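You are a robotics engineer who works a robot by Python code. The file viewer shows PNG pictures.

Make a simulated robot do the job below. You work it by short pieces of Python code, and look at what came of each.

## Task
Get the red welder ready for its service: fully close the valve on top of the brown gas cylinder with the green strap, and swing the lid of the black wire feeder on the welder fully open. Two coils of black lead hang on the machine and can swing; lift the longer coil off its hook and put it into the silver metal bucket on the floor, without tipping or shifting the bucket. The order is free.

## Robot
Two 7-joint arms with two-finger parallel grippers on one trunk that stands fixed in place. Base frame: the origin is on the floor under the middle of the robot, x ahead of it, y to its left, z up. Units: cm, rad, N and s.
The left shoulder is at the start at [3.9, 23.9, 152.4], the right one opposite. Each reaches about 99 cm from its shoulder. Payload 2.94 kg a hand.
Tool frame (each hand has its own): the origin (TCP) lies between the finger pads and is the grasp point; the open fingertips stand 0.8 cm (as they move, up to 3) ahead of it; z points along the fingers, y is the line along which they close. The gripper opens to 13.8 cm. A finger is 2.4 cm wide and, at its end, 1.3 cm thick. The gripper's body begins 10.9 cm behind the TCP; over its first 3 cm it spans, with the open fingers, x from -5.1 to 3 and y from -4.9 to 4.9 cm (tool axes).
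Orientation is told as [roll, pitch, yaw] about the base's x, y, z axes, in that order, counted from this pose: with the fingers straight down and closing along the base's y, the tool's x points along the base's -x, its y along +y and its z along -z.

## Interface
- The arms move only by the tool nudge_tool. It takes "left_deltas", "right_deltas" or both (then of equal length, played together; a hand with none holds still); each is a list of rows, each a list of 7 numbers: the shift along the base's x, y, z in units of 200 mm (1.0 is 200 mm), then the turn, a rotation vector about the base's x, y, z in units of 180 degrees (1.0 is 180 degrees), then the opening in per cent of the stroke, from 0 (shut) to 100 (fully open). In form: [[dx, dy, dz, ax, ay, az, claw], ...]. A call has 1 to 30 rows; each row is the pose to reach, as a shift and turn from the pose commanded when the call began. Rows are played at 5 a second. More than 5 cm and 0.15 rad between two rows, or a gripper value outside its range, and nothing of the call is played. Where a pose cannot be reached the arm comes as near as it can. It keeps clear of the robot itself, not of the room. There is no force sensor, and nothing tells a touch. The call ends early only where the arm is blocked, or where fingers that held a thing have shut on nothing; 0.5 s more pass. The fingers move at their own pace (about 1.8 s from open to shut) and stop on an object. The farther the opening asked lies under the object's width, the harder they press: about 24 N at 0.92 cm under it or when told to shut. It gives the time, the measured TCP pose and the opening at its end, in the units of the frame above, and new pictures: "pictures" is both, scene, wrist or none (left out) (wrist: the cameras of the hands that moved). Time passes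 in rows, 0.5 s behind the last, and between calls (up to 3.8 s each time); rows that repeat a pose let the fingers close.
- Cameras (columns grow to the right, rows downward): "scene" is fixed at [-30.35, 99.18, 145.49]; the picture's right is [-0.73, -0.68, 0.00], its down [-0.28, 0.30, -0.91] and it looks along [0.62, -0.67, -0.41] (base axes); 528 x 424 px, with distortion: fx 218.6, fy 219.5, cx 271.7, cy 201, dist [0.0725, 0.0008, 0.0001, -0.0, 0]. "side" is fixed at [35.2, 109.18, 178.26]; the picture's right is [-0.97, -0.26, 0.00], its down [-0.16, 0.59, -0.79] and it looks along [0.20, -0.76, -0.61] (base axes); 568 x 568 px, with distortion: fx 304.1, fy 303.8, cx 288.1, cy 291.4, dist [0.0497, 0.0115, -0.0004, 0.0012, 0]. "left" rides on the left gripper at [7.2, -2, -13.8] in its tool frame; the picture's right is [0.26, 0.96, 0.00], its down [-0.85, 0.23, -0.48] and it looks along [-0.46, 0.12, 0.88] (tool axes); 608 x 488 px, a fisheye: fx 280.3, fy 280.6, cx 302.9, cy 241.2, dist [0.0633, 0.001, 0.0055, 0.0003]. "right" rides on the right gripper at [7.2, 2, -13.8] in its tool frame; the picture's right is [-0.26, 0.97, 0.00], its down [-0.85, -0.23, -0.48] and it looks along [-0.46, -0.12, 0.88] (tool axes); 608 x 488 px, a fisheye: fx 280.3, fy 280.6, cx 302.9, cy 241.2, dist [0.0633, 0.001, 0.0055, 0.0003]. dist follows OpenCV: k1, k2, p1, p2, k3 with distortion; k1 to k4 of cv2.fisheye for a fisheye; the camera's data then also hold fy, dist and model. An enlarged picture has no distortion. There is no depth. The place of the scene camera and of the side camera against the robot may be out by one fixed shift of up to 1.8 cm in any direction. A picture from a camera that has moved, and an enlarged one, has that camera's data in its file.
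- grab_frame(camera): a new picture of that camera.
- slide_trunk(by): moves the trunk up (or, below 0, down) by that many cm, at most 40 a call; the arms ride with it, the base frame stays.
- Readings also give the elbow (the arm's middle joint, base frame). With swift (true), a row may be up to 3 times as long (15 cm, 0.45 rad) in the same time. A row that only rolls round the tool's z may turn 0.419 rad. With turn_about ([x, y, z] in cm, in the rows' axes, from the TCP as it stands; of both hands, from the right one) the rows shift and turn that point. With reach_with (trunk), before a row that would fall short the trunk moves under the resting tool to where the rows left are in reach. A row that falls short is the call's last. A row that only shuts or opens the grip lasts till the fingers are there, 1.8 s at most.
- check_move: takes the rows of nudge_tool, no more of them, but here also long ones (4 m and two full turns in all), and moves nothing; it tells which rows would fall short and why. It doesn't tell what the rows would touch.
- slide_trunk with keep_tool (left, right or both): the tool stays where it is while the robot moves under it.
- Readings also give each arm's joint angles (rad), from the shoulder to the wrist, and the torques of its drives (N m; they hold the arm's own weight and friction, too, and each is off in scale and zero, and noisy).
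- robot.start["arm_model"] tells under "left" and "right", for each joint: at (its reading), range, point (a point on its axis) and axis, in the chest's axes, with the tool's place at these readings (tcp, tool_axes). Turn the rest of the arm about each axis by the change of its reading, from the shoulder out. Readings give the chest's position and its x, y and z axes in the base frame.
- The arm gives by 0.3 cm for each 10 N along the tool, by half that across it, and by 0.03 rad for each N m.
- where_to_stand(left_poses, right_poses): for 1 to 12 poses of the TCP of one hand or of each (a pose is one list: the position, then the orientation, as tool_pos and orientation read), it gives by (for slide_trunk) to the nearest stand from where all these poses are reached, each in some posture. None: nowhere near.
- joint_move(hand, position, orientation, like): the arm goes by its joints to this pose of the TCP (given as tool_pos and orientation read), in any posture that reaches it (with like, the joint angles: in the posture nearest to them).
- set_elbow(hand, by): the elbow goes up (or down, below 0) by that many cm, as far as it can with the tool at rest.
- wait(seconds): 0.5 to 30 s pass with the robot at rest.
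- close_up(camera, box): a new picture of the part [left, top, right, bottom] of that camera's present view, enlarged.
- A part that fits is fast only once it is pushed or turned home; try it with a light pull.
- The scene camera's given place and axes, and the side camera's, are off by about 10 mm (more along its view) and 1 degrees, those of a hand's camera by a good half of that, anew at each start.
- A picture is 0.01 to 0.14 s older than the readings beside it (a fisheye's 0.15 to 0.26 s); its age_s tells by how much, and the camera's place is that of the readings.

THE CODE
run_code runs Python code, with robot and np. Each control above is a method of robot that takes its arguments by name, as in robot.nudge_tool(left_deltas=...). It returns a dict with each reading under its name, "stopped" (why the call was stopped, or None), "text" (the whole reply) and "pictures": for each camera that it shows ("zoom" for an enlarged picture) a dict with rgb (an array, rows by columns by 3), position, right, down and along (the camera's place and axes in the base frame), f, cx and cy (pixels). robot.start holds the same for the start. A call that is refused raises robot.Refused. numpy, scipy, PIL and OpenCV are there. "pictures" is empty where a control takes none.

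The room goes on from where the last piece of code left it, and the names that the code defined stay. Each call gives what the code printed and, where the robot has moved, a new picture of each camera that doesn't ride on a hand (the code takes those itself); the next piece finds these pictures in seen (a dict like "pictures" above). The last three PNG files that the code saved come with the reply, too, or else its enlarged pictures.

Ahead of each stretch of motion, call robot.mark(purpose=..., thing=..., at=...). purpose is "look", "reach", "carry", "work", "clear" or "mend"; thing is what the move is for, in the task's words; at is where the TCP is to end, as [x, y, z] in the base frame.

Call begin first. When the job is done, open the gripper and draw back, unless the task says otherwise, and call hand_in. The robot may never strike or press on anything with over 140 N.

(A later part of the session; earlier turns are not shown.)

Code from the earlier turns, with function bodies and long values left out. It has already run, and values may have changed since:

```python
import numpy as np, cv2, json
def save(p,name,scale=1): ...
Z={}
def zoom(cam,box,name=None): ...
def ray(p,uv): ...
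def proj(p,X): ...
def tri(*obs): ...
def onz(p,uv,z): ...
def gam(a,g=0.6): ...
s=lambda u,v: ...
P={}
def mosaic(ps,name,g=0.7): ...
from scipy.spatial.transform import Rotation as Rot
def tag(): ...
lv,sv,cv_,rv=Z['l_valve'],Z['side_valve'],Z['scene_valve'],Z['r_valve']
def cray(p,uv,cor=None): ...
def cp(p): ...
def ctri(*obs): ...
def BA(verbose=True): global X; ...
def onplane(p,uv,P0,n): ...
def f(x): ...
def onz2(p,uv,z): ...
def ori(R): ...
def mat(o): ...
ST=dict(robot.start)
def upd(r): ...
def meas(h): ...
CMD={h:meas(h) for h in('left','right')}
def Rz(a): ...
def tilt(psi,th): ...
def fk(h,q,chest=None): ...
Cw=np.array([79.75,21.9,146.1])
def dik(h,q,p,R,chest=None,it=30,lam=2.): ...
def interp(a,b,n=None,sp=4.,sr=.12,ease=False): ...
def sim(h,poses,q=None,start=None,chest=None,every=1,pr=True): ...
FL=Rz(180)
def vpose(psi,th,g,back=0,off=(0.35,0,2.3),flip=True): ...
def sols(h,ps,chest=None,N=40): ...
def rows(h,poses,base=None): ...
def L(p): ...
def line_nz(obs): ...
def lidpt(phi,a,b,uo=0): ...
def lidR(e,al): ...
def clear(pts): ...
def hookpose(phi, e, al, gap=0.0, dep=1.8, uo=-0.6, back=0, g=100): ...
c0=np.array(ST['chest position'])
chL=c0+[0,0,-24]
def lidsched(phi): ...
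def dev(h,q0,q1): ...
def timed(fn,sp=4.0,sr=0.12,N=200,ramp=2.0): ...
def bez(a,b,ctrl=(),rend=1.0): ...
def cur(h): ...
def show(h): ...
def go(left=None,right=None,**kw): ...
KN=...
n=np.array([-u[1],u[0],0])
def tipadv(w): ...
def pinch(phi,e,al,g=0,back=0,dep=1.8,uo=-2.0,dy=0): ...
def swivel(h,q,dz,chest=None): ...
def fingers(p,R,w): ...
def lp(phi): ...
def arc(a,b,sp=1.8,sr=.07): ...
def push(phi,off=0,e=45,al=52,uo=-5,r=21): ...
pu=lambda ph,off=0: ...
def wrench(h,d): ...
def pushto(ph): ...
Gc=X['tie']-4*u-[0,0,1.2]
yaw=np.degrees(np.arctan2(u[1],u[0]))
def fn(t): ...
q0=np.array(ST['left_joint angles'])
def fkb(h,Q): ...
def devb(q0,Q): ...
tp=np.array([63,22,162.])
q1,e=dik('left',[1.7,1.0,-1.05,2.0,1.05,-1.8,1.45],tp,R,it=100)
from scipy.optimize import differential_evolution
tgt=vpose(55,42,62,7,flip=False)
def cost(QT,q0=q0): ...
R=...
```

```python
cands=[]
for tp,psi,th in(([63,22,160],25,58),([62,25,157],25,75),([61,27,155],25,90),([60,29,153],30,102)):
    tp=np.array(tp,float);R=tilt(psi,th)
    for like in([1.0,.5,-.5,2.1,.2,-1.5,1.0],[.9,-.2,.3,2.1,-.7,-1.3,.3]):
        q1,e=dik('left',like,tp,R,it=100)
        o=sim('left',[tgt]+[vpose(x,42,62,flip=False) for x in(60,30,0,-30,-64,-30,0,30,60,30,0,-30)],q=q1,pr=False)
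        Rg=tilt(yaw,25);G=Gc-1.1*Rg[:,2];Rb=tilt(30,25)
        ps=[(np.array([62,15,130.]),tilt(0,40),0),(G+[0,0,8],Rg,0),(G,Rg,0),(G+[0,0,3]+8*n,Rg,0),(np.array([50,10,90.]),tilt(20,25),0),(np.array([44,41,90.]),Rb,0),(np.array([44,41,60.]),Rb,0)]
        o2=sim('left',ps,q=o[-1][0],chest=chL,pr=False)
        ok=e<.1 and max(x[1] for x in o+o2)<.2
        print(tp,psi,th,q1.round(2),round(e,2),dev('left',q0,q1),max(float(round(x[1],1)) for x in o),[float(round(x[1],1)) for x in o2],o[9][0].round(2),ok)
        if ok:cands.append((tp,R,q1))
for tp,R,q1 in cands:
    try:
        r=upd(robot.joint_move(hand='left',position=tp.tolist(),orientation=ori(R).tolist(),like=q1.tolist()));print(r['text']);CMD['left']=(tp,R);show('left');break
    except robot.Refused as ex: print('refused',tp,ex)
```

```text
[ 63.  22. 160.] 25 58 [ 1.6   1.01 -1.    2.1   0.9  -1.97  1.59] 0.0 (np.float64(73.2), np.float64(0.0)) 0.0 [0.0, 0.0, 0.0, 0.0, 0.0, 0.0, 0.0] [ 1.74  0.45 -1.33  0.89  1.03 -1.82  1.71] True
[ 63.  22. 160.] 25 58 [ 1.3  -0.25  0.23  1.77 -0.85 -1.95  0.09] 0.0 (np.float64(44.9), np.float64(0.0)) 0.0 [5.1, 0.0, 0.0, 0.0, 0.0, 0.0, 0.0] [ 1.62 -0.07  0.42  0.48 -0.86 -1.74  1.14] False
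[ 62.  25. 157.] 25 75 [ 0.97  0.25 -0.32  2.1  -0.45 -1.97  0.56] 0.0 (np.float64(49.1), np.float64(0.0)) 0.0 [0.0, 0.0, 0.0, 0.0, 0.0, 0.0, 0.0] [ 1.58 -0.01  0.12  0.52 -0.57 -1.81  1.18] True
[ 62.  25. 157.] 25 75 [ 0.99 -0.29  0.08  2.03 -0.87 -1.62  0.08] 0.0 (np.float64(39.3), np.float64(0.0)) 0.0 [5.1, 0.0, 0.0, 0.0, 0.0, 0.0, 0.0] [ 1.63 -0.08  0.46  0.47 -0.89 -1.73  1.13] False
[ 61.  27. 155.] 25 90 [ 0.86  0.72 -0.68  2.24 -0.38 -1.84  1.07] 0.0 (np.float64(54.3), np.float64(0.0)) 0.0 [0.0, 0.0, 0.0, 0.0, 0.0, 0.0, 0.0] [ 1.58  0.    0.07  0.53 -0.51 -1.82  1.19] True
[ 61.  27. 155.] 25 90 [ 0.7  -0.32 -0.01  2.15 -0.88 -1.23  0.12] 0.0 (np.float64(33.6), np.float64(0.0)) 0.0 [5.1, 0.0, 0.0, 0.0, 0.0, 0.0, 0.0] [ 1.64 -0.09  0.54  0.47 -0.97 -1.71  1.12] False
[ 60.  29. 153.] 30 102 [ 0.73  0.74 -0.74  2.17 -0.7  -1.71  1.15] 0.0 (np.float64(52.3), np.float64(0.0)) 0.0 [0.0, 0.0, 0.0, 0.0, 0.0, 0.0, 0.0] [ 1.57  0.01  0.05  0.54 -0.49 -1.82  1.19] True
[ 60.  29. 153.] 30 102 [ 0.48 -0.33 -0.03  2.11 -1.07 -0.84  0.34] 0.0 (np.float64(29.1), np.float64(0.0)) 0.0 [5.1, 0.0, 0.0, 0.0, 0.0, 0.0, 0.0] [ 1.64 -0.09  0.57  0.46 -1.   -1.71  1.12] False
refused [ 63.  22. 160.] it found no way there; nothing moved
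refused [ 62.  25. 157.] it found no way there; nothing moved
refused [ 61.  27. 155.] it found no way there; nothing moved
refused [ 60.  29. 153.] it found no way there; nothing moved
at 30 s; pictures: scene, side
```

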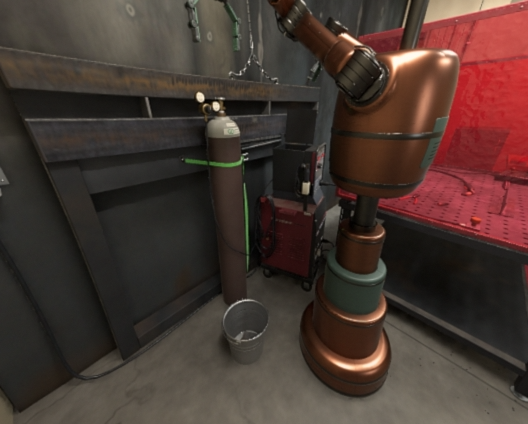

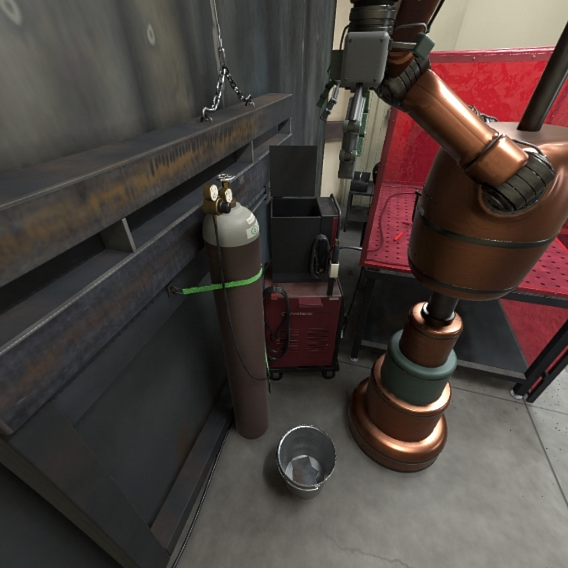

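```python
def legs(QA,QB):
    QA,QB=np.broadcast_arrays(np.atleast_2d(QA),np.atleast_2d(QB))
    Ps=np.stack([fkb('left',QA+(QB-QA)*t)[0] for t in np.linspace(0,1,11)]);a,b=Ps[0],Ps[-1]
    k=np.clip(((Ps-a)*(b-a)).sum(2)/((b-a)**2).sum(1),0,1)
    D=np.linalg.norm(Ps-a-k[...,None]*(b-a),axis=2).max(0);S=np.minimum(a[:,2],b[:,2])-Ps[...,2].min(0)
    return D,S,np.linalg.norm(np.diff(Ps,axis=0),axis=2).sum(0),Ps
res=[]
for tp,psi,th,like in(([70,17,157],45,45,[1.7,.7,-1.1,1.5,1.,-1.8,1.7]),([70,17,157],45,45,[1.95,.8,-1.7,1.5,1.4,-1.6,1.8]),([66,20,156],35,60,[1.4,.7,-.9,1.9,.6,-1.8,1.5]),([66,22,153],25,70,[1.1,.6,-.6,2.0,.2,-1.7,1.1])):
    tp=np.array(tp,float);R=tilt(psi,th);qb,e=dik('left',like,tp,R,it=100)
    def cost(QT):
        Q=np.atleast_2d(QT.T);c=0
        for D,S,Ln,Ps in(legs(q0,Q),legs(Q,qb)):
            c=c+Ln+20*np.maximum(0,D-17)+20*np.maximum(0,S-3)+10*np.maximum(0,Ps[...,0].max(0)-72)
        return c+8*(np.abs(Q-q0).max(1)+np.abs(Q-qb).max(1))+2*(np.abs(Q-q0).sum(1)+np.abs(Q-qb).sum(1))
    r_=differential_evolution(cost,list(zip([0,-.25,-2,.3,-2.5,-1.9,-2.5],[2.9,1.6,2,2.35,2.5,1.9,2.5])),vectorized=True,updating='deferred',popsize=25,maxiter=200,seed=1,polish=False,tol=.002)
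    qa=r_.x;p,Ra,pts,_=fk('left',qa);print('qb',qb.round(2),round(e,2),'qa',qa.round(2),round(r_.fun),p.round(),Ra[:,2].round(2),pts[3].round(),[[x.round(1) for x in l[:3]] for l in(legs(q0,qa),legs(qa,qb))])
    res.append((qa,qb,tp,R))
```

```text
qb [ 1.82  0.71 -1.25  1.51  1.14 -1.98  1.78] 0.0 qa [ 0.95  0.84  1.2   0.76  2.2  -1.34  1.56] 219 [ 58.  74. 170.] [ 0.28 -0.18  0.94] [ 30.  50. 140.] [[array([16.9]), array([0.1]), array([73.])], [array([12.9]), array([0.2]), array([72.1])]]
qb [ 2.09  0.76 -1.66  1.53  1.42 -1.71  1.87] 0.0 qa [ 0.95  1.09  0.85  0.6   2.48 -1.28  1.49] 236 [ 56.  75. 178.] [ 0.33 -0.27  0.9 ] [ 25.  55. 146.] [[array([17.]), array([0.]), array([78.9])], [array([13.6]), array([0.5]), array([80.])]]
qb [ 1.71  0.9  -1.27  1.97  0.88 -1.98  1.81] 0.0 qa [ 0.79  0.83  1.11  0.87  2.27 -1.2   1.57] 214 [ 58.  76. 166.] [ 0.42 -0.15  0.9 ] [ 27.  51. 136.] [[array([17.]), array([0.7]), array([71.6])], [array([12.8]), array([0.1]), array([68.9])]]
qb [ 1.27  0.85 -0.95  2.11  0.32 -1.98  1.47] 0.0 qa [ 0.2   0.02  0.31  1.77 -0.06  0.95  1.46] 186 [ 49.  42. 148.] [0.23 0.04 0.97] [ 13.  26. 113.] [[array([16.6]), array([0.]), array([55.2])], [array([17.]), array([0.]), array([67.7])]]
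at 30 s; pictures: none, as the robot has not moved
```

```python
def cpose(P_,psi,th,flip=True,g=0):
    R=tilt(psi,th);return np.array(P_,float)-1.1*R[:,2],(R@FL if flip else R),g
for dz in(-16,-22,-30):
    for th in(25,33,42):
        ch_=c0+[0,0,dz]
        ps=[cpose(Gc+[0,0,10],yaw,th),cpose(Gc,yaw,th),cpose(Gc+[0,0,3]+8*n,yaw,th),cpose([54,8,89],35,th),cpose([46,25,90],60,th),cpose([44,41,90],85,th),cpose([44,41,60],85,th)]
        q1,e=dik('left',[1.0,-.25,0,1.1,2.7,1.45,.8],*ps[0][:2],chest=ch_,it=100)
        o=sim('left',ps,q=q1,chest=ch_,pr=False)
        print(dz,th,[float(round(x[1],1)) for x in o],o[1][0].round(2),o[1][2][3].round(),o[1][2][5].round(),o[3][0].round(2),o[3][2][3].round(),o[-1][0].round(2),o[-1][2][3].round())
for th in(35,40,45):
  for a,b in((55,-60),(62,-66)):
    st=[vpose(x,th,62) for x in np.linspace(a,b,5)]
    ps=[vpose(a-8,th,62,7)]+st+st[::-1][1:]+st[1:]
    r=robot.check_move(left_deltas=rows('left',ps));print(th,a,b,r['text'])
```

```text
-16 25 [0.0, 0.0, 0.0, 0.0, 0.0, 0.0, 0.0] [ 0.98 -0.29  0.08  0.58  2.71  1.19  0.83] [ 32.   9. 114.] [ 60. -11. 106.] [ 0.31 -0.19 -0.2   1.82  2.67  1.84  0.73] [16. 16. 99.] [ 0.15 -0.09  0.49  1.29  2.58  1.19  1.2 ] [10. 23. 97.]
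-16 33 [0.0, 0.0, 0.0, 0.0, 0.0, 0.0, 0.0] [ 0.86 -0.31 -0.06  0.74  2.63  1.17  0.89] [ 29.   9. 111.] [ 57. -12. 104.] [ 0.24 -0.19 -0.29  1.86  2.55  1.75  0.78] [13. 16. 98.] [ 0.13 -0.03  0.3   1.25  2.49  1.21  1.41] [10. 24. 96.]
-16 42 [0.0, 0.0, 0.0, 0.0, 0.0, 0.0, 0.0] [ 0.76 -0.31 -0.18  0.83  2.51  1.13  1.  ] [ 27.   9. 108.] [ 53. -13. 102.] [ 0.18 -0.18 -0.4   1.87  2.42  1.64  0.84] [11. 17. 98.] [ 0.15 -0.03  0.2   1.16  2.31  1.23  1.6 ] [11. 24. 97.]
-22 25 [0.0, 0.0, 0.0, 0.0, 0.0, 0.0, 0.0] [ 0.93 -0.3   0.04  0.83  2.74  1.38  0.76] [ 31.   9. 107.] [ 60. -11. 106.] [ 0.38 -0.23 -0.17  1.91  2.62  1.98  0.65] [18. 15. 94.] [ 0.17 -0.26  0.67  1.54  2.48  1.25  0.96] [11. 17. 91.]
-22 33 [0.0, 0.0, 0.0, 0.0, 0.0, 0.0, 0.0] [ 0.83 -0.3  -0.09  0.95  2.67  1.34  0.81] [ 28.   9. 104.] [ 57. -12. 104.] [ 0.33 -0.18 -0.29  1.95  2.56  1.91  0.73] [16. 16. 93.] [ 0.1  -0.17  0.43  1.5   2.41  1.28  1.19] [ 9. 20. 91.]
-22 42 [0.0, 0.0, 0.0, 0.0, 0.0, 0.0, 0.0] [ 0.74 -0.3  -0.21  1.04  2.56  1.28  0.9 ] [ 26.  10. 102.] [ 53. -13. 102.] [ 0.26 -0.17 -0.4   1.97  2.43  1.81  0.78] [14. 17. 92.] [ 0.08 -0.08  0.21  1.43  2.32  1.34  1.43] [ 8. 22. 90.]
-30 25 [0.0, 0.0, 0.0, 2.6, 4.4, 0.1, 0.0] [ 0.97 -0.3   0.03  1.    2.76  1.58  0.7 ] [ 31.   9. 100.] [ 60. -11. 106.] [ 0.42 -0.37 -0.08  2.02  2.44  1.98  0.45] [18. 10. 88.] [ 0.21 -0.35  0.71  1.79  2.44  1.4   0.81] [11. 13. 84.]
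-30 33 [0.0, 0.0, 0.0, 0.0, 1.5, 0.0, 0.0] [ 0.87 -0.3  -0.09  1.12  2.69  1.53  0.74] [29.  9. 97.] [ 57. -12. 104.] [ 0.4  -0.37 -0.18  2.05  2.34  1.98  0.47] [17. 10. 88.] [ 0.14 -0.34  0.57  1.77  2.32  1.35  0.95] [ 9. 14. 84.]
-30 42 [0.0, 0.0, 0.0, 0.0, 0.0, 0.0, 0.0] [ 0.78 -0.3  -0.21  1.21  2.6   1.46  0.8 ] [27. 10. 95.] [ 53. -13. 102.] [ 0.38 -0.21 -0.36  2.07  2.38  1.97  0.63] [18. 15. 86.] [ 0.06 -0.23  0.33  1.71  2.23  1.39  1.17] [ 7. 17. 83.]
35 55 -60 every row is in reach
35 62 -66 every row is in reach
40 55 -60 every row is in reach
40 62 -66 every row is in reach
45 55 -60 every row is in reach
45 62 -66 left hand would fall short: row 3, 4, 5, 6, 7, 8, 9, 11, 12, 13, 14 (row 3: the arm would meet the other arm; short by 0.1 cm and 0.105 rad; another posture of the arm reaches the last pose; with reach_with the robot looks for a place from which the rows are in reach)
at 30 s; pictures: scene, side
```

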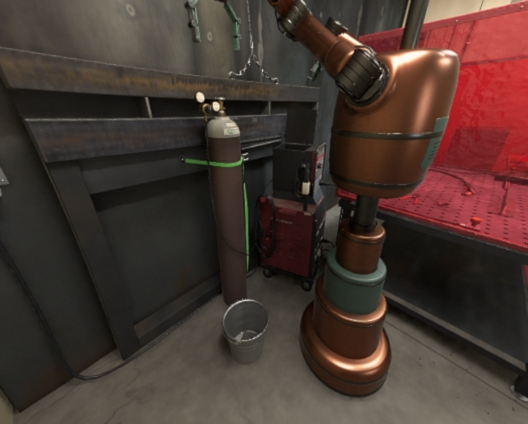

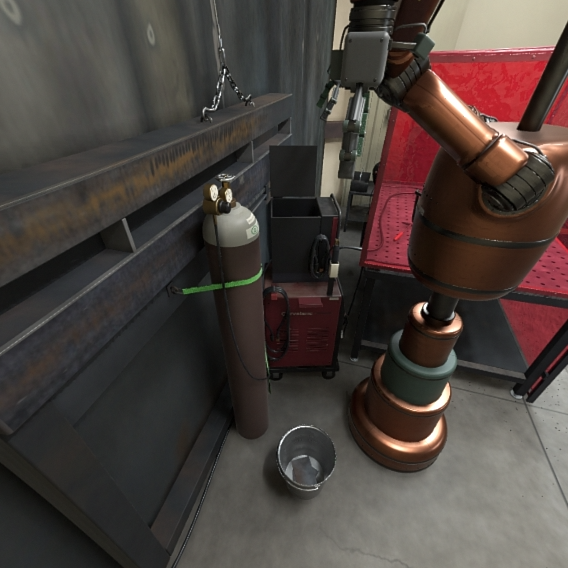

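```python
TH=40
pre=vpose(53,TH,62,5.5)
a=cur('left');ps=timed(bez(a,pre,[pre[0]+[-6,-2,7]]),sp=4,sr=.14)
t=robot.check_move(left_deltas=rows('left',ps))['text'];print(len(ps),t)
o=sim('left',ps,every=5)
if t.startswith('every'):
    robot.mark(purpose='reach',thing='valve on top of the brown gas cylinder',at=vpose(60,TH,62)[0].tolist())
    r=go(left=ps)
    def vviews(name,half=75,out='b.png'):
        f=robot.grab_frame(camera='left')['pictures']['left'];f['cam']='left';Z['l_full_'+name]=f;c=proj(cp(f),Cw)
        Z['l_'+name]=zoom('left',[int(c[0]-half),int(c[1]-half),int(c[0]+half),int(c[1]+half)]);Z['scene_'+name]=zoom('scene',[190,85,245,129]);Z['side_'+name]=zoom('side',[195,150,255,210]);tag()
        mosaic([Z['l_'+name],Z['scene_'+name],Z['side_'+name]],out,.85)
    vviews('v0',85)
```

```text
20 every row is in reach
0 [2.16 0.16 1.46 1.72 0.93 1.94 1.46] err 0.0 elb [ 35.  16. 172.] wr [ 41.  48. 187.]
5 [ 2.13 -0.11  1.54  1.53  1.05  1.94  1.43] err 0.0 elb [ 34.   7. 167.] wr [ 55.  30. 185.]
10 [ 2.09 -0.18  1.6   1.11  1.16  1.84  1.3 ] err 0.0 elb [ 34.   5. 164.] wr [ 65.  13. 181.]
15 [ 2.04 -0.22  1.63  0.92  1.21  1.61  0.92] err 0.0 elb [ 35.   4. 162.] wr [ 68.   5. 176.]
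19 [ 2.02 -0.31  1.67  1.08  1.26  1.4   0.5 ] err 0.0 elb [ 33.   2. 160.] wr [ 67.   5. 172.]
left pos [ 76.93  18.04 152.15] dpos [ 0.04 -0.07 -0.15] drot [-0.     0.007  0.006] grip 8.54 
  q [2.295, -0.122, 2.398, 0.965, 0.621, 1.157, 0.744] 
  tau [25.44, 13.99, -8.16, -5.09, 0.27, -0.75, 0.0] elbow [31.68, 4.6, 168.85] chest [0.15, 0.01, 149.1] t 35.3
{"left joints allow a turn about the tool's z of": [3.84, 0.0]}
at 35 s; pictures: scene, side, b.png
```

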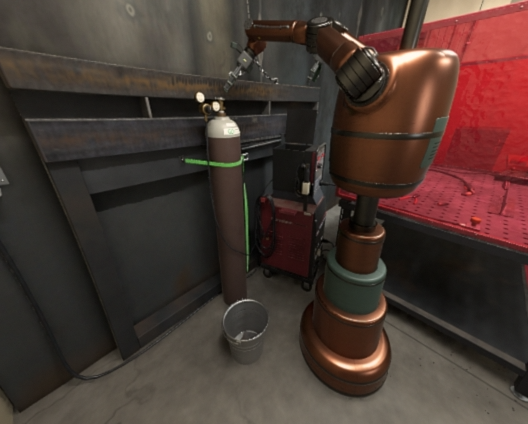

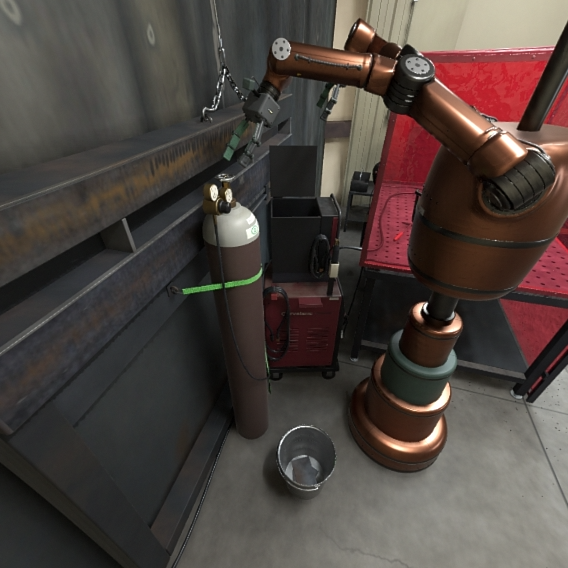

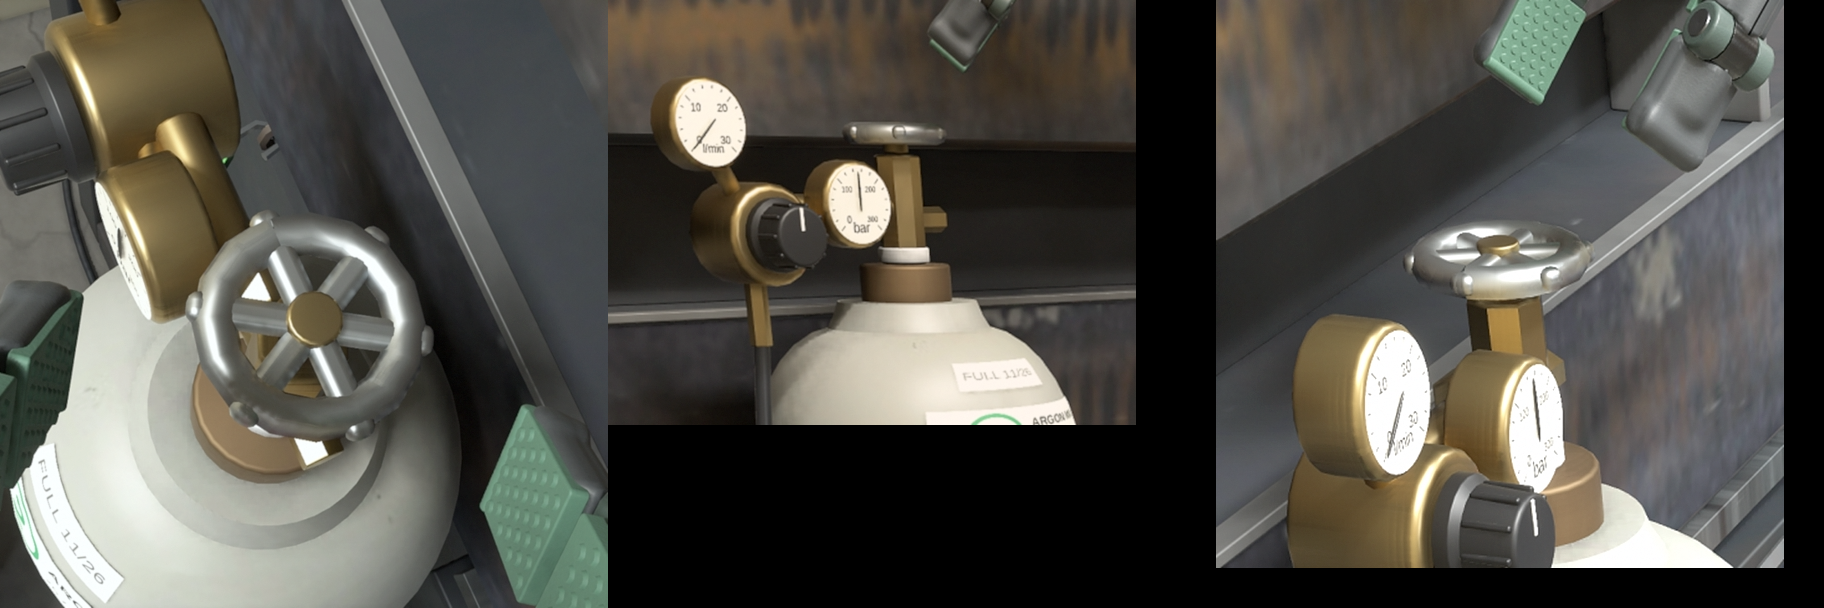

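```python
l0,c0v,s0v=Z['l_v0'],Z['scene_v0'],Z['side_v0']
P['wheel']+=[(l0,(314,319)),(s0v,(282,243))]
P['L3'].append((l0,(55,443)));P['gbar']+=[(c0v,(252,205)),(s0v,(320,428))]
pl,Rl=meas('left');w=ST['left_grip_width'];ta=tipadv(w);print(ta)
KN+=[(l0,(525,406),pl+Rl@[1.1,w/2+.1,ta]),(l0,(481,507),pl+Rl@[-1.1,w/2+.1,ta]),(l0,(81,293),pl+Rl@[1.1,-w/2-.1,ta]),(s0v,(268,65),pl+Rl@[1.1,w/2+.1,ta]),(s0v,(322,104),pl+Rl@[-1.1,w/2+.1,ta]),(c0v,(322,42),pl+Rl@[1.1,-w/2-.3,ta]),(c0v,(357,71),pl+Rl@[-1.1,-w/2-.3,ta])]
BA(False)
for p,uv,Xp in KN[-7:]: print(proj(cp(p),Xp)-uv)
for k in['wheel','gbar','gflow','L3','tie','lip1']: print(k,ctri(*P[k]))
print('pad corner',Rl.T@(ctri((l0,(481,507)),(s0v,(322,104)))[0]-pl),Rl.T@(ctri((l0,(525,406)),(s0v,(268,65)))[0]-pl))
print('rim z',[onplane(c0v,uv,X['wheel'],[.82,-.57,0]) for uv in[(238,131),(335,134),(270,122),(270,143)]],'gauge top',onplane(c0v,(247,160),X['gbar'],[.82,-.57,0]))
B_=np.array([onz(cp(l0),uv,146.1) for uv in[(262,219),(378,235),(425,341),(359,431),(240,412),(194,303)]]);cB_=B_.mean(0)
print(cB_,np.linalg.norm(B_-cB_,axis=1),np.degrees(np.arctan2(*(B_-cB_)[:,[1,0]].T)).round())
print('rim outer',[np.linalg.norm(onz(cp(l0),uv,146.1)-cB_).round(2) for uv in[(320,214),(417,285),(205,365),(298,439),(186,301),(434,343)]])
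```

```text
2.533312706239032
scene [-0.75  0.27 -1.13] [ 0.24  0.51 -0.37]
side [-0.84  1.05  0.51] [-0.36  0.07 -0.71]
left [ 0.06  0.07 -0.12] [-0.58 -0.22  0.07]
right [ 0.01  0.18 -0.12] [0.1  0.33 0.24]
cost 23.09982484817767
[6.59234712 1.38736366]
[10.99682721 -7.15845069]
[10.271864    4.62244487]
[1.43325734 3.9213261 ]
[-2.57307599  1.26138858]
[ 0.55359396 -5.01080423]
[-0.64218179 -4.44823125]
wheel (array([ 79.91,  21.75, 146.65]), [0.1, 0.03, 0.22, 0.05, 0.11])
gbar (array([ 76.95,  26.71, 142.68]), [0.03, 0.16, 0.15, 0.13, 0.03])
gflow (array([ 77.07,  35.32, 146.53]), [0.11, 0.07, 0.16])
L3 (array([ 73.06,  24.08, 134.38]), [0.09, 0.04, 0.08, 0.04, 0.03])
tie (array([74.31, -6.67, 83.03]), [0.06, 0.16, 0.1, 0.23])
lip1 (array([71.8 , -3.77, 82.02]), [0.12, 0.03, 0.15])
pad corner [-1.18077359  4.20468266  2.43553228] [1.19792522 4.23749486 2.45020662]
rim z [array([ 81.51,  24.01, 146.29]), array([ 78.45,  19.61, 146.19]), array([ 80.48,  22.53, 146.77]), array([ 80.54,  22.61, 145.69])] gauge top [ 76.93  26.72 144.83]
[ 80.00833333  21.81166667 146.1       ] [2.90833381 2.9912437  2.93854934 2.96270241 2.92114228 2.90318312] [  90.   29.  -32.  -92. -152.  148.]
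rim outer [np.float64(2.89), np.float64(2.97), np.float64(2.87), np.float64(2.98), np.float64(3.1), np.float64(3.18)]
at 35 s; pictures: none, as the robot has not moved
```

```python
Cw=np.array([80.03,21.75,146.22])
vp=lambda psi,g,back=0: vpose(psi,TH,g,back,off=(0.3,0,2.15))
def wheelview(name=None):
    f=robot.grab_frame(camera='left')['pictures']['left'];f['cam']='left';c=proj(cp(f),Cw)
    z=zoom('left',[int(c[0]-75),int(c[1]-75),int(c[0]+75),int(c[1]+75)]);z['cam']='left'
    return z,rect(z)
def rect(z):
    g=np.linspace(-4.5,4.5,400);xx,yy=np.meshgrid(g,-g)
    uv=proj(cp(z),np.stack([Cw[0]+xx.ravel(),Cw[1]+yy.ravel(),np.full(xx.size,Cw[2]+.2)],1)).astype(np.float32)
    return cv2.remap(z['rgb'],uv[:,0].reshape(400,400),uv[:,1].reshape(400,400),cv2.INTER_LINEAR)
WV=[(l0,rect(l0))]
def sheet(k=4):
    v=WV[-k:];save(gam(np.vstack([np.hstack([cv2.resize(z['rgb'],(400,400),interpolation=cv2.INTER_AREA) for z,_ in v]),np.hstack([x for _,x in v])]),.8),'w.png')
tg=vp(60,57)
ps=timed(bez(cur('left'),tg),sp=1.8)
print(robot.check_move(left_deltas=rows('left',ps+[vp(x,30) for x in(30,0,-30,-62,-30,0,30,60)]))['text'])
r=go(left=ps);vviews('v1');WV.append(wheelview())
```

```text
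every row is in reach
left pos [ 79.38  20.86 147.87] dpos [-0.07  0.11 -0.19] drot [-0.001  0.004  0.005] grip 8.05 
  q [2.098, -0.094, 2.183, 0.771, 0.738, 1.269, 0.869] 
  tau [27.07, 13.48, -7.46, -3.43, 0.14, -0.5, 0.16] elbow [35.5, 7.52, 164.2] chest [0.16, 0.03, 149.1] t 37.1
{"left joints allow a turn about the tool's z of": [4.014, -2.269]}
at 37 s; pictures: scene, side, b.png
```

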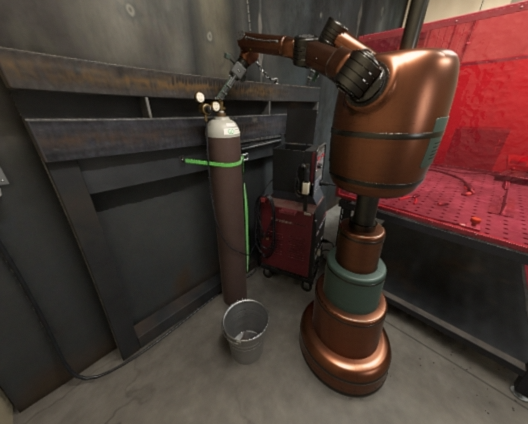

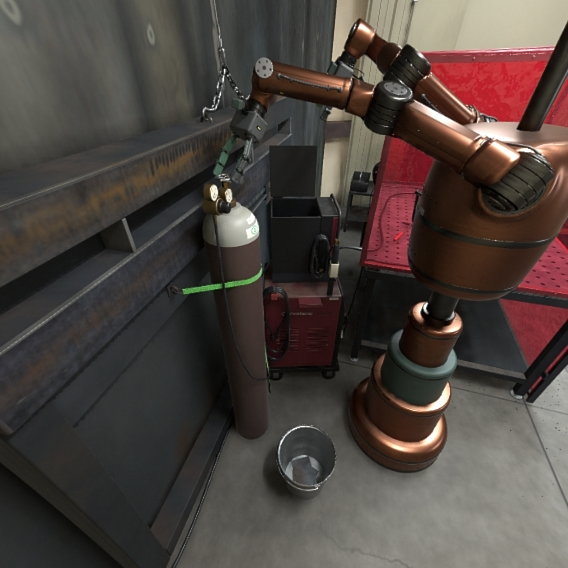

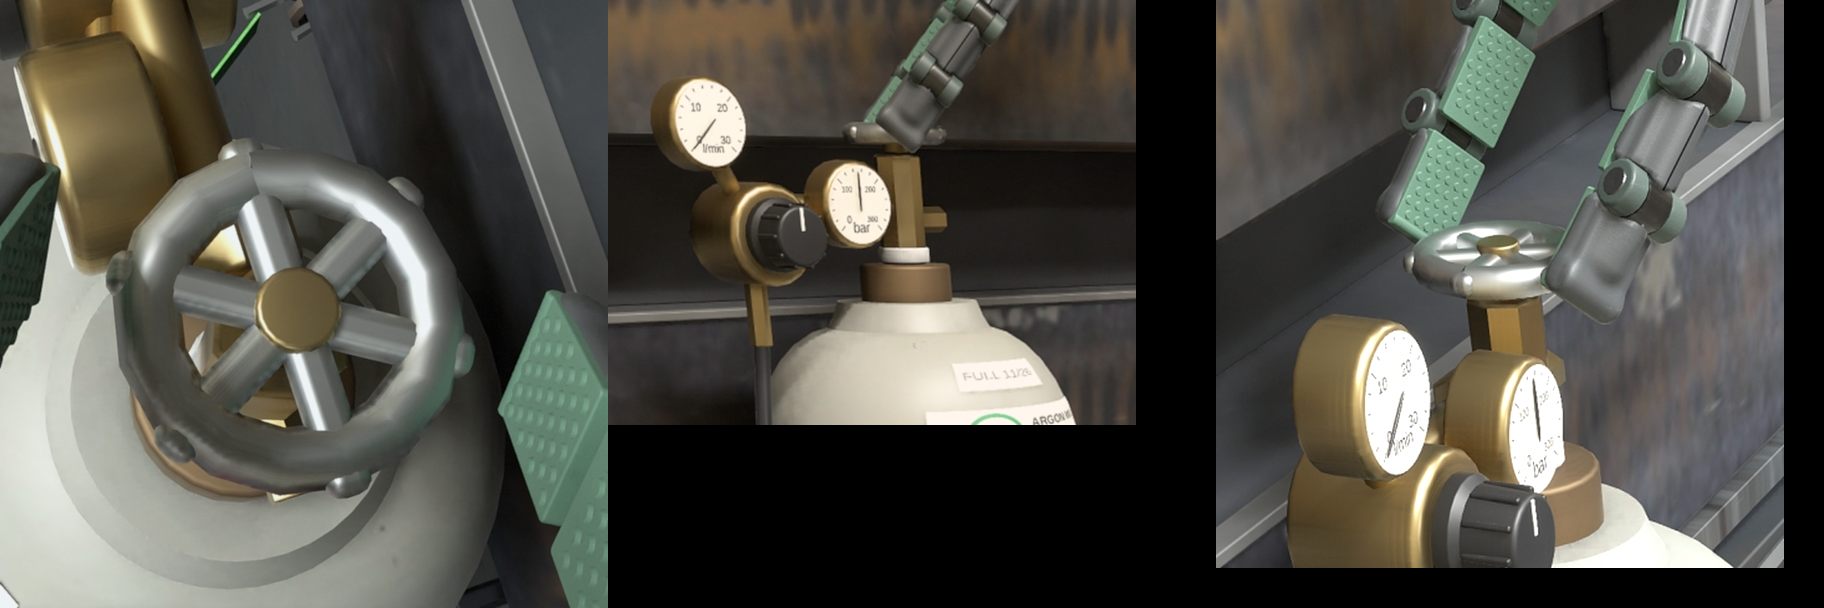

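```python
l1=Z['l_v1'];pl,Rl=meas('left');w=ST['left_grip_width'];ta=tipadv(w)-.08
for uv in[(552,291),(499,408),(59,166)]: print(Rl.T@(onplane(l1,uv,pl+Rl[:,2]*ta,Rl[:,2])-pl))
B_=np.array([onz(cp(l1),uv,146.22) for uv in[(241,153),(404,193),(458,353),(348,481),(176,441),(122,271)]]);cB_=B_.mean(0);print(cB_,Rl.T@(cB_-pl),np.linalg.norm(B_-cB_,axis=1).round(2))
print(ctri((l1,(297,309)),(l0,(314,319)),(s0v,(282,243)),(cv_,(270,121))),ctri((l1,(297,309)),(l0,(314,319))))
print(Rl.T@(ctri((l1,(552,291)),(Z['side_v1'],(175,216)))[0]-pl))
print('lowest corner',onplane(Z['scene_v1'],(307,152),pl+Rl@[-1.2,-w/2-.5,ta],[.82,-.57,0]),pl+Rl@[-1.2,-w/2,ta])
```

```text
[0.97940864 4.13689523 2.5447508 ]
[-1.41423722  4.06376686  2.54132485]
[ 1.00965035 -4.22191114  2.53830111]
[ 79.865       21.78833333 146.22      ] [-0.25281941 -0.03388756  1.93764335] [2.85 2.87 2.84 2.88 2.85 2.86]
(array([ 79.92,  21.74, 146.67]), [0.08, 0.03, 0.09, 0.05]) (array([ 79.75,  21.63, 147.19]), [0.05, 0.05])
[1.1893241  4.07989055 2.22524185]
lowest corner [ 75.71  23.61 145.26] [ 76.22684554  23.47214773 145.16224168]
at 37 s; pictures: none, as the robot has not moved
```

```python
Cw=np.array([79.96,21.74,146.34])
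def stroke(a,b,g,sr=.13):
    d=CMD['left'][0]-vp(a,g)[0]
    def fn(t):
        p,R,_=vp(a+(b-a)*t,g);return p+d*max(0,1-4*t),R,g
    return timed(fn,sr=sr,ramp=1)
def wangle(img):
    # phase of the 6-fold pattern of spokes and bumps
    g=cv2.cvtColor(img,cv2.COLOR_RGB2HSV).astype(float);return g
robot.mark(purpose='work',thing='valve on top of the brown gas cylinder',at=vp(-62,30)[0].tolist())
r=go(left=[(*CMD['left'],30)]+stroke(60,0,30));WV.append(wheelview());sheet();vviews('v2')
```

```text
left pos [ 78.73  21.93 147.86] dpos [-0.08  0.19 -0.32] drot [-0.002 -0.003  0.007] grip 5.73 
  q [1.464, -0.215, 1.045, 1.504, 2.426, 1.71, -0.586] 
  tau [26.55, 7.91, -8.24, 4.25, 1.6, -0.46, -0.02] elbow [38.11, 9.43, 144.1] chest [0.21, -0.09, 148.91] t 42.2
{"left joints allow a turn about the tool's z of": [2.618, -3.84]}
at 42 s; pictures: scene, side, w.png, b.png
```

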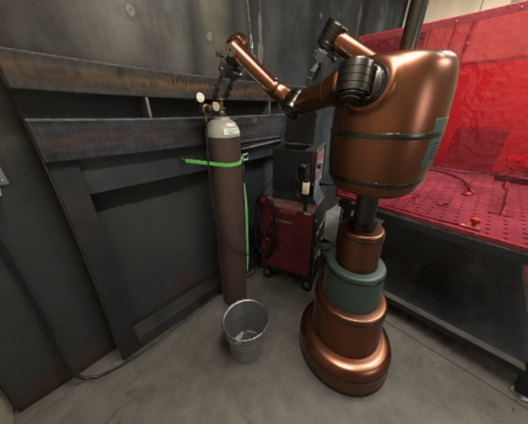

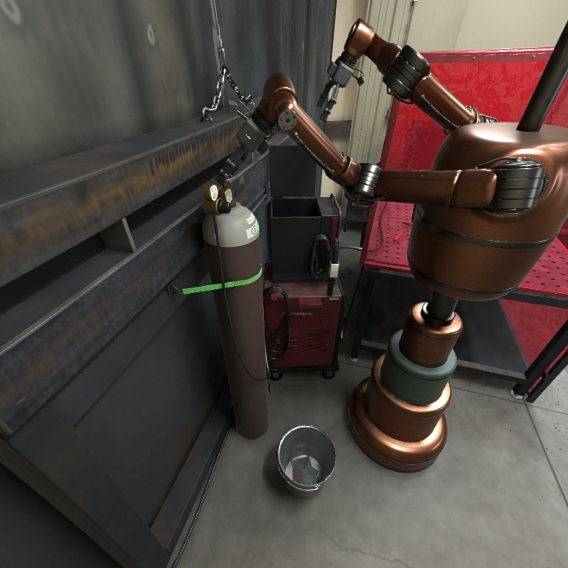

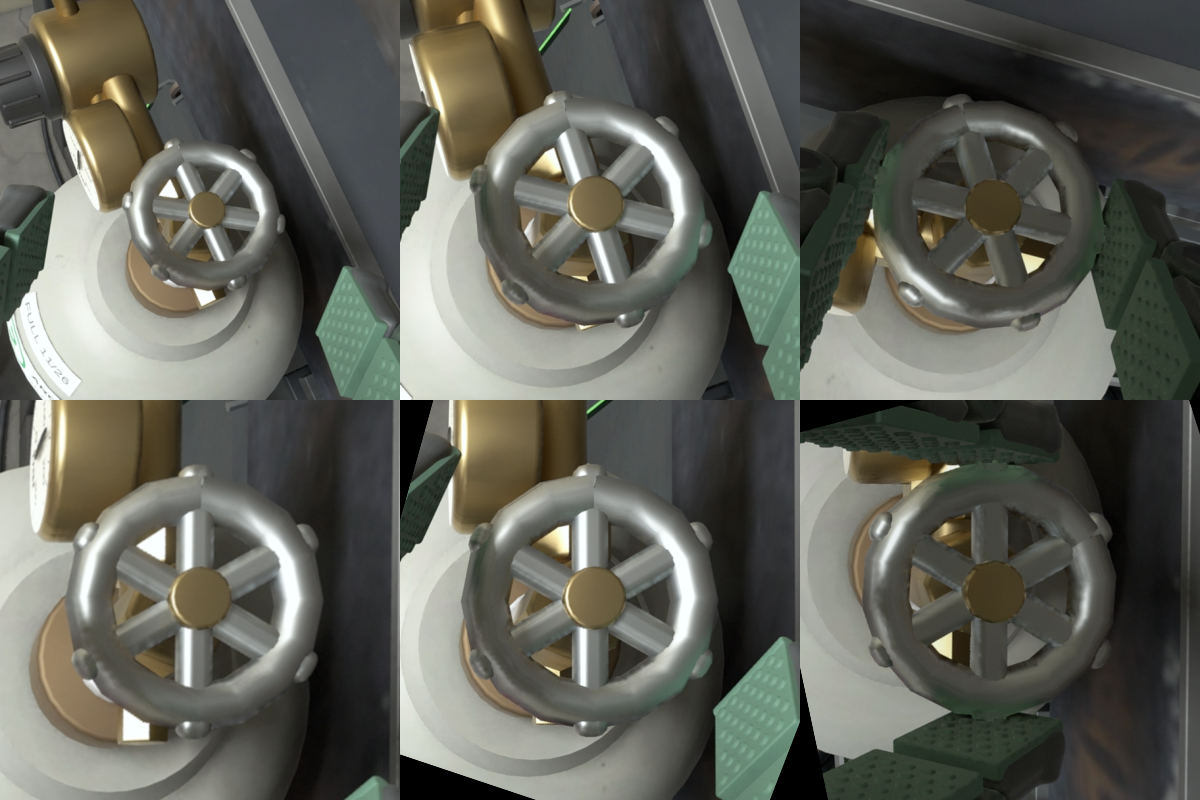

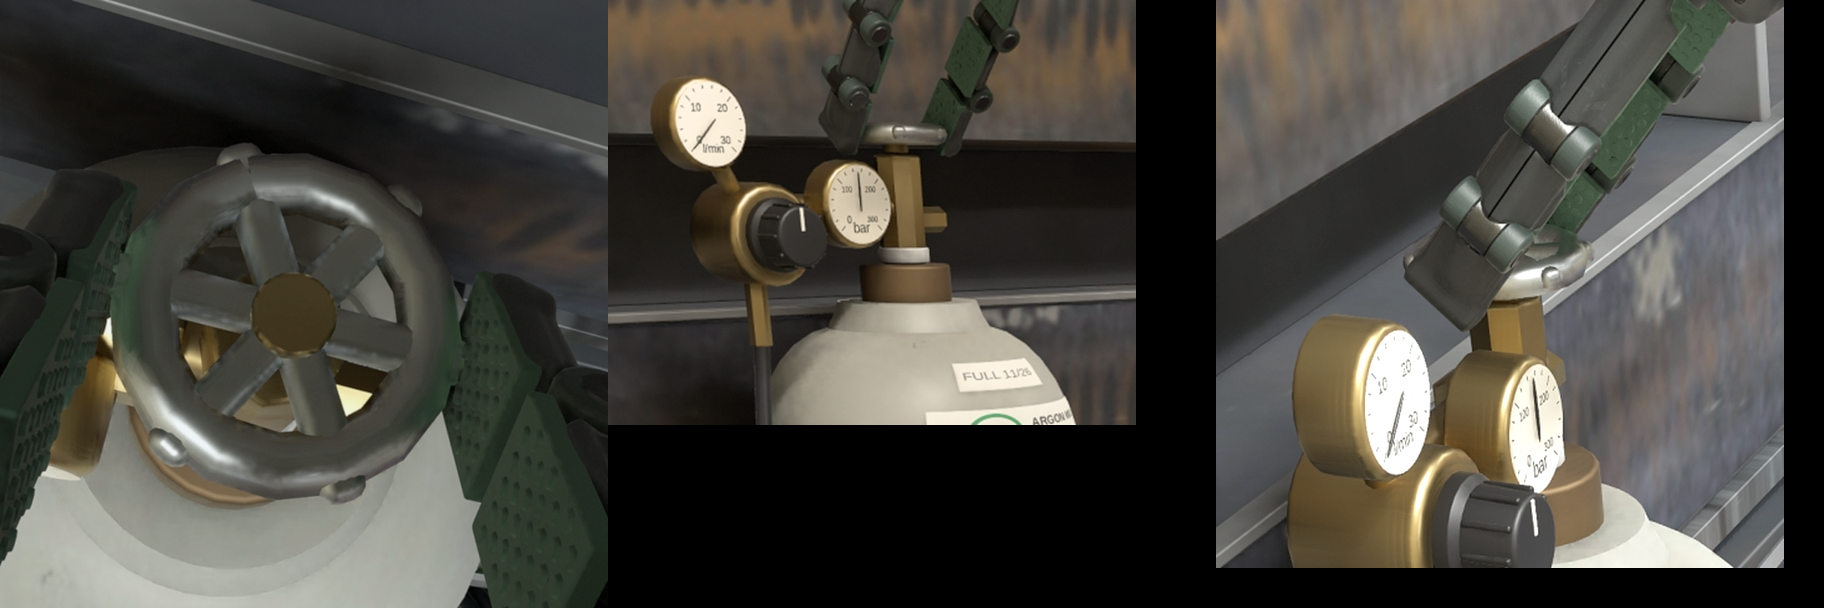

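```python
t=robot.check_move(left_deltas=rows('left',[vp(x,30) for x in(-20,-40,-62,-30,0,30,60)]))['text'];print(t)
if t.startswith('every'):
    r=go(left=stroke(0,-62,30));WV.append(wheelview());sheet()
```

```text
every row is in reach
left pos [ 79.52  22.88 147.91] dpos [ 0.1   0.12 -0.27] drot [ 0.001 -0.006  0.005] grip 5.73 
  q [1.714, 0.192, 1.676, 0.862, 2.353, 1.883, -1.597] 
  tau [27.59, 7.86, -5.71, 0.43, 1.65, 0.8, 0.02] elbow [41.77, 21.9, 155.87] chest [0.17, 0.01, 148.98] t 44.8
{"left joints allow a turn about the tool's z of": [1.571, -4.712]}
at 45 s; pictures: scene, side, w.png
```

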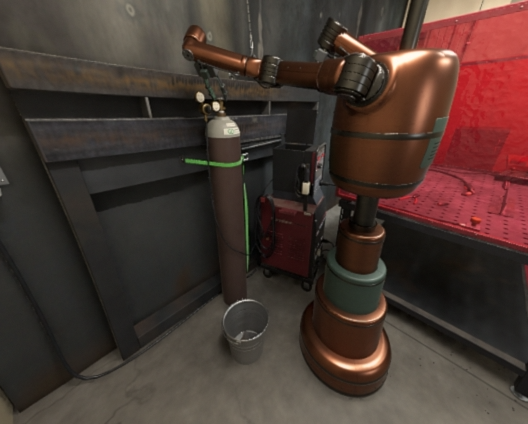

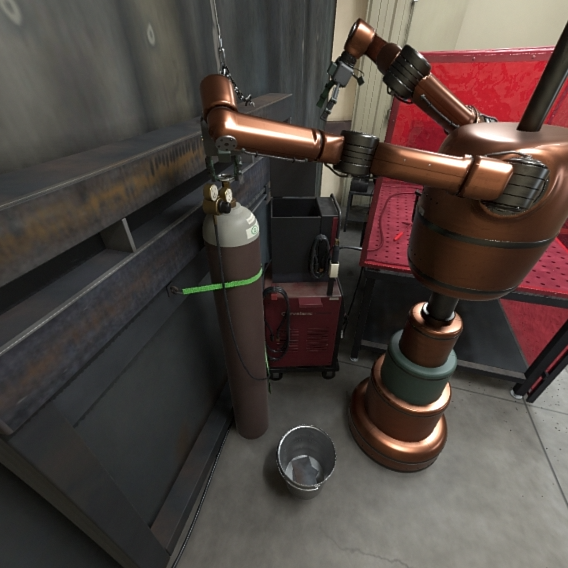

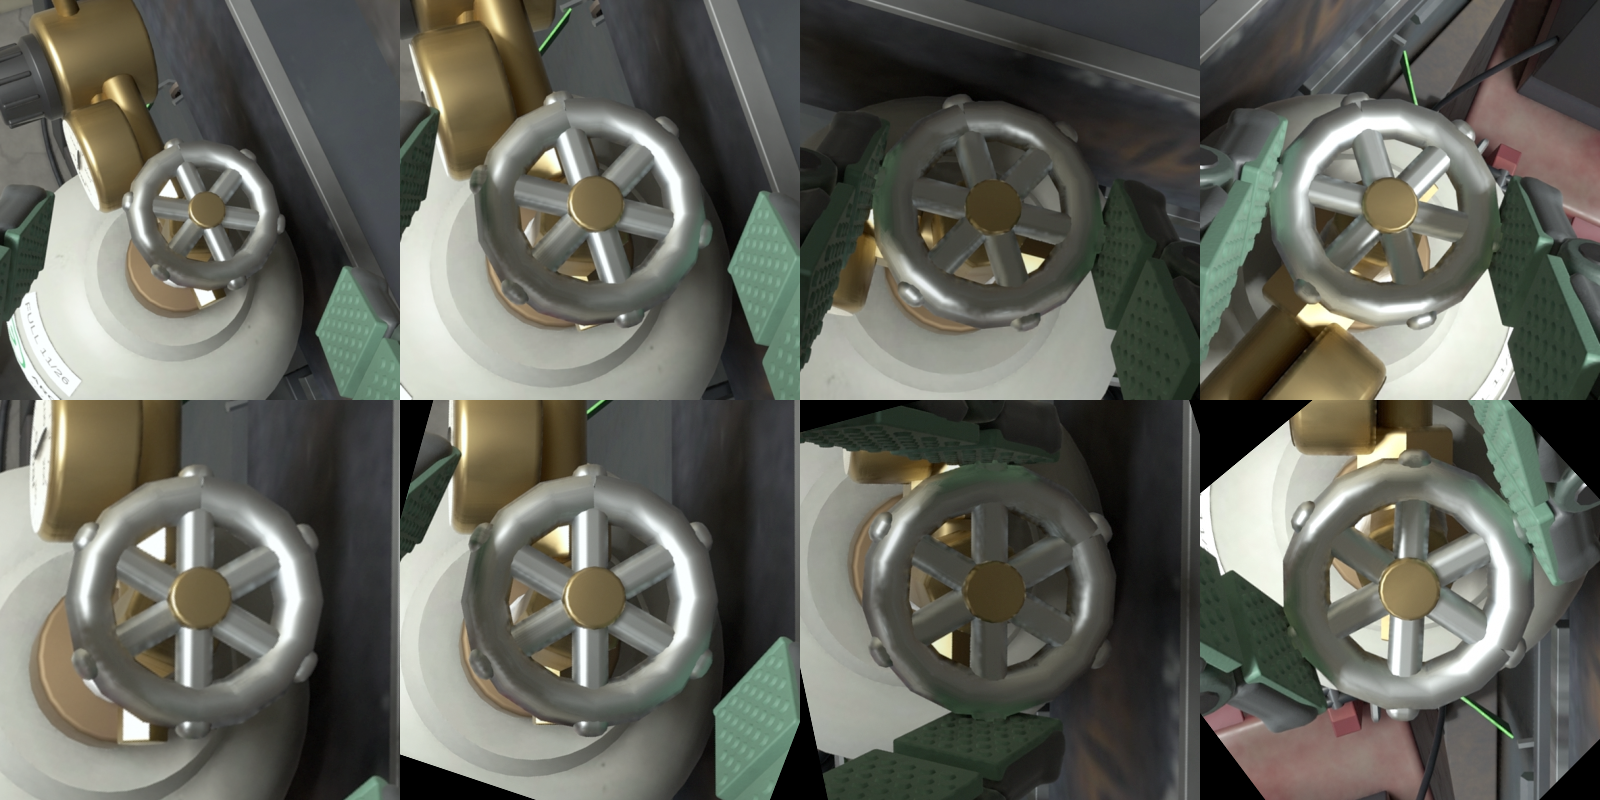

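```python
Cw=np.array([79.96,21.70,146.40])
def back(a,b):
    def fn(t):
        p,R,g=vp(a+(b-a)*t,58);return p+[0,0,.35*np.sin(np.pi*t)],R,g
    return [(*CMD['left'],58)]+timed(fn,sr=.14,ramp=1)
def tight():
    d=Rot.from_matrix(meas('left')[1]@CMD['left'][1].T).as_rotvec()[2]
    return d>0.017 or abs(ST['left_joint torques'][6])>0.42
def cycle(frm=-62,a=60,b=-62):
    ps=back(frm,a)+[vp(a,30)]
    t=robot.check_move(left_deltas=rows('left',ps+[vp(x,30) for x in(30,0,-30,b)]))['text'];print(len(ps),t)
    if not t.startswith('every'): return None
    robot.mark(purpose='work',thing='valve on top of the brown gas cylinder',at=vp(b,30)[0].tolist())
    r=go(left=ps);WV.append(wheelview())
    if r['stopped']: return None
    for x,y in((a,0),(0,b)):
        r=go(left=stroke(x,y,30));WV.append(wheelview())
        if r['stopped'] or tight(): return y,True
    return b,False
print(cycle());sheet()
```

```text
19 every row is in reach
left pos [ 79.29  20.72 147.92] dpos [-0.09  0.02 -0.32] drot [-0.002  0.002 -0.001] grip 5.96 
  q [1.813, -0.202, 1.36, 0.874, 1.454, 1.529, 0.684] 
  tau [27.08, 12.74, -7.91, 5.68, -0.38, -0.71, -0.07] elbow [37.16, 6.66, 155.72] chest [0.18, -0.1, 148.94] t 50.7
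{"left joints allow a turn about the tool's z of": [3.665, -2.269]}
left pos [ 78.75  21.83 148.12] dpos [-0.06  0.13 -0.12] drot [0.004 0.002 0.019] grip 5.96 
  q [1.806, -0.335, 1.595, 1.548, 2.084, 1.442, -0.799] 
  tau [26.34, 12.99, -11.76, 2.3, 1.96, -1.18, -0.45] elbow [35.33, 3.21, 152.79] chest [0.06, 0.05, 149.11] t 53.3
{"left joints allow a turn about the tool's z of": [2.618, -3.316]}
(0, True)
at 53 s; pictures: scene, side, w.png
```

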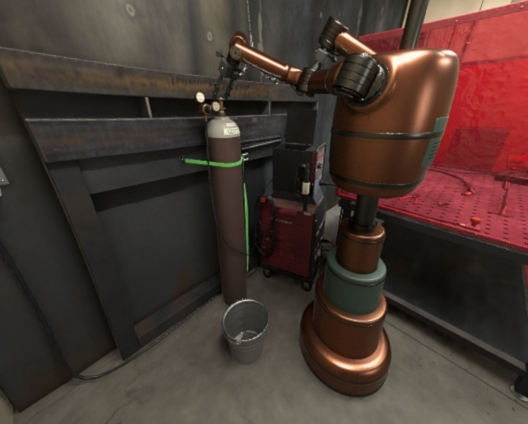

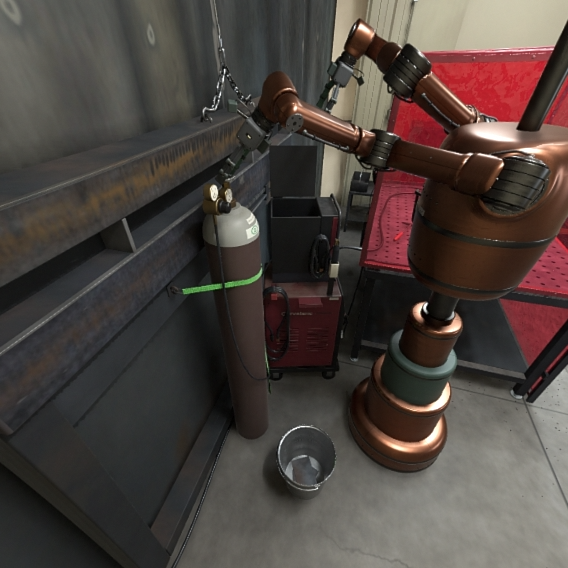

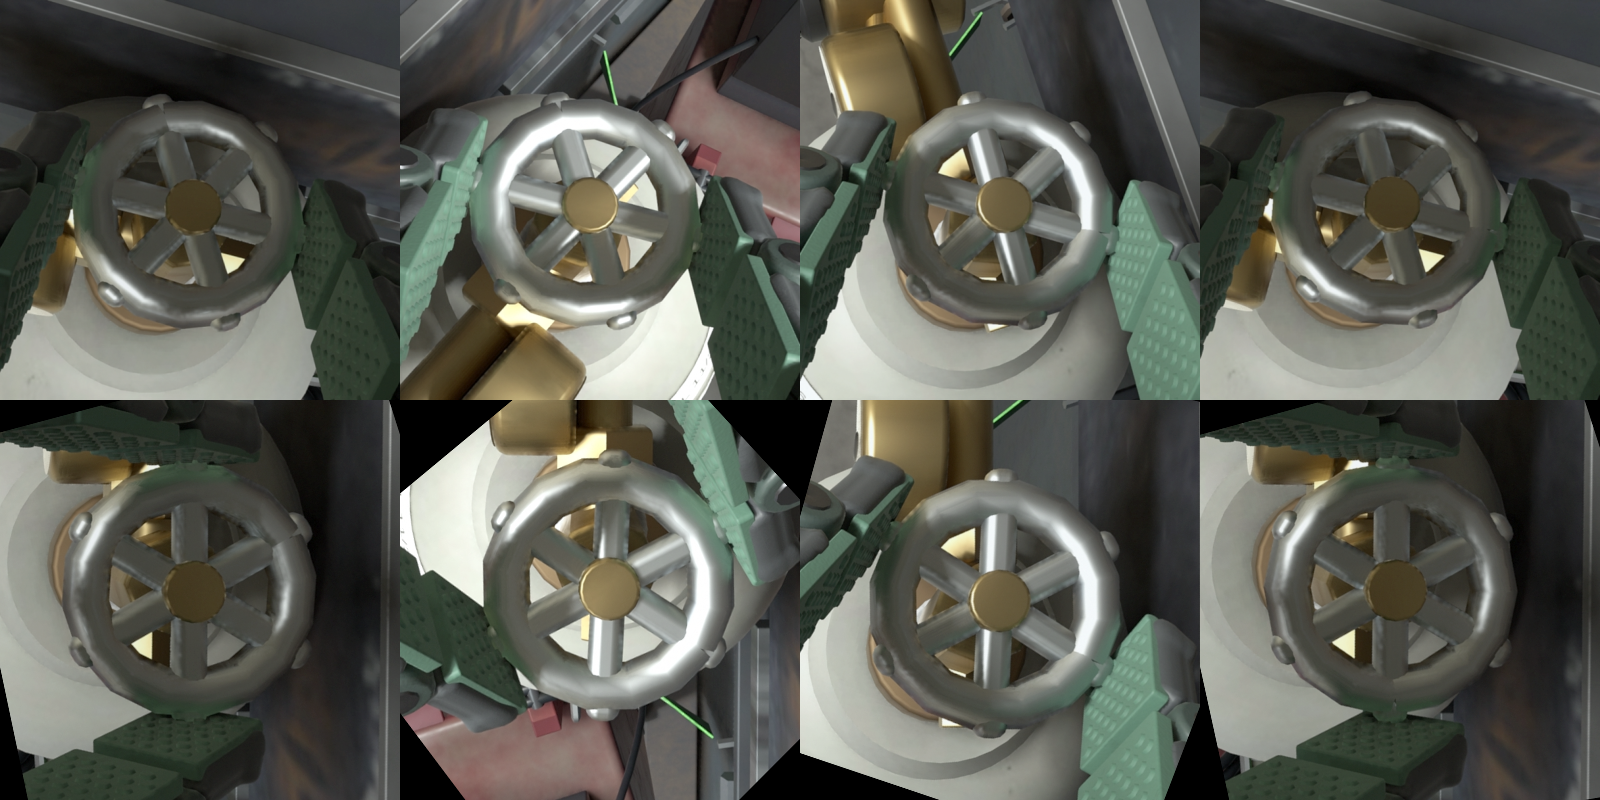

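```python
r=go(left=stroke(0,-24,30,sr=.1));WV.append(wheelview());sheet(3)
```

```text
left pos [ 78.83  22.4  148.3 ] dpos [-0.08  0.23  0.06] drot [ 0.001 -0.004  0.024] grip 5.5 
  q [1.784, -0.192, 1.646, 1.47, 2.244, 1.646, -1.211] 
  tau [25.52, 10.49, -9.7, 1.38, 1.71, -0.25, -0.37] elbow [38.03, 7.93, 154.13] chest [0.02, 0.04, 149.11] t 55.1
{"left joints allow a turn about the tool's z of": [2.094, -4.363]}
at 55 s; pictures: scene, side, w.png
```

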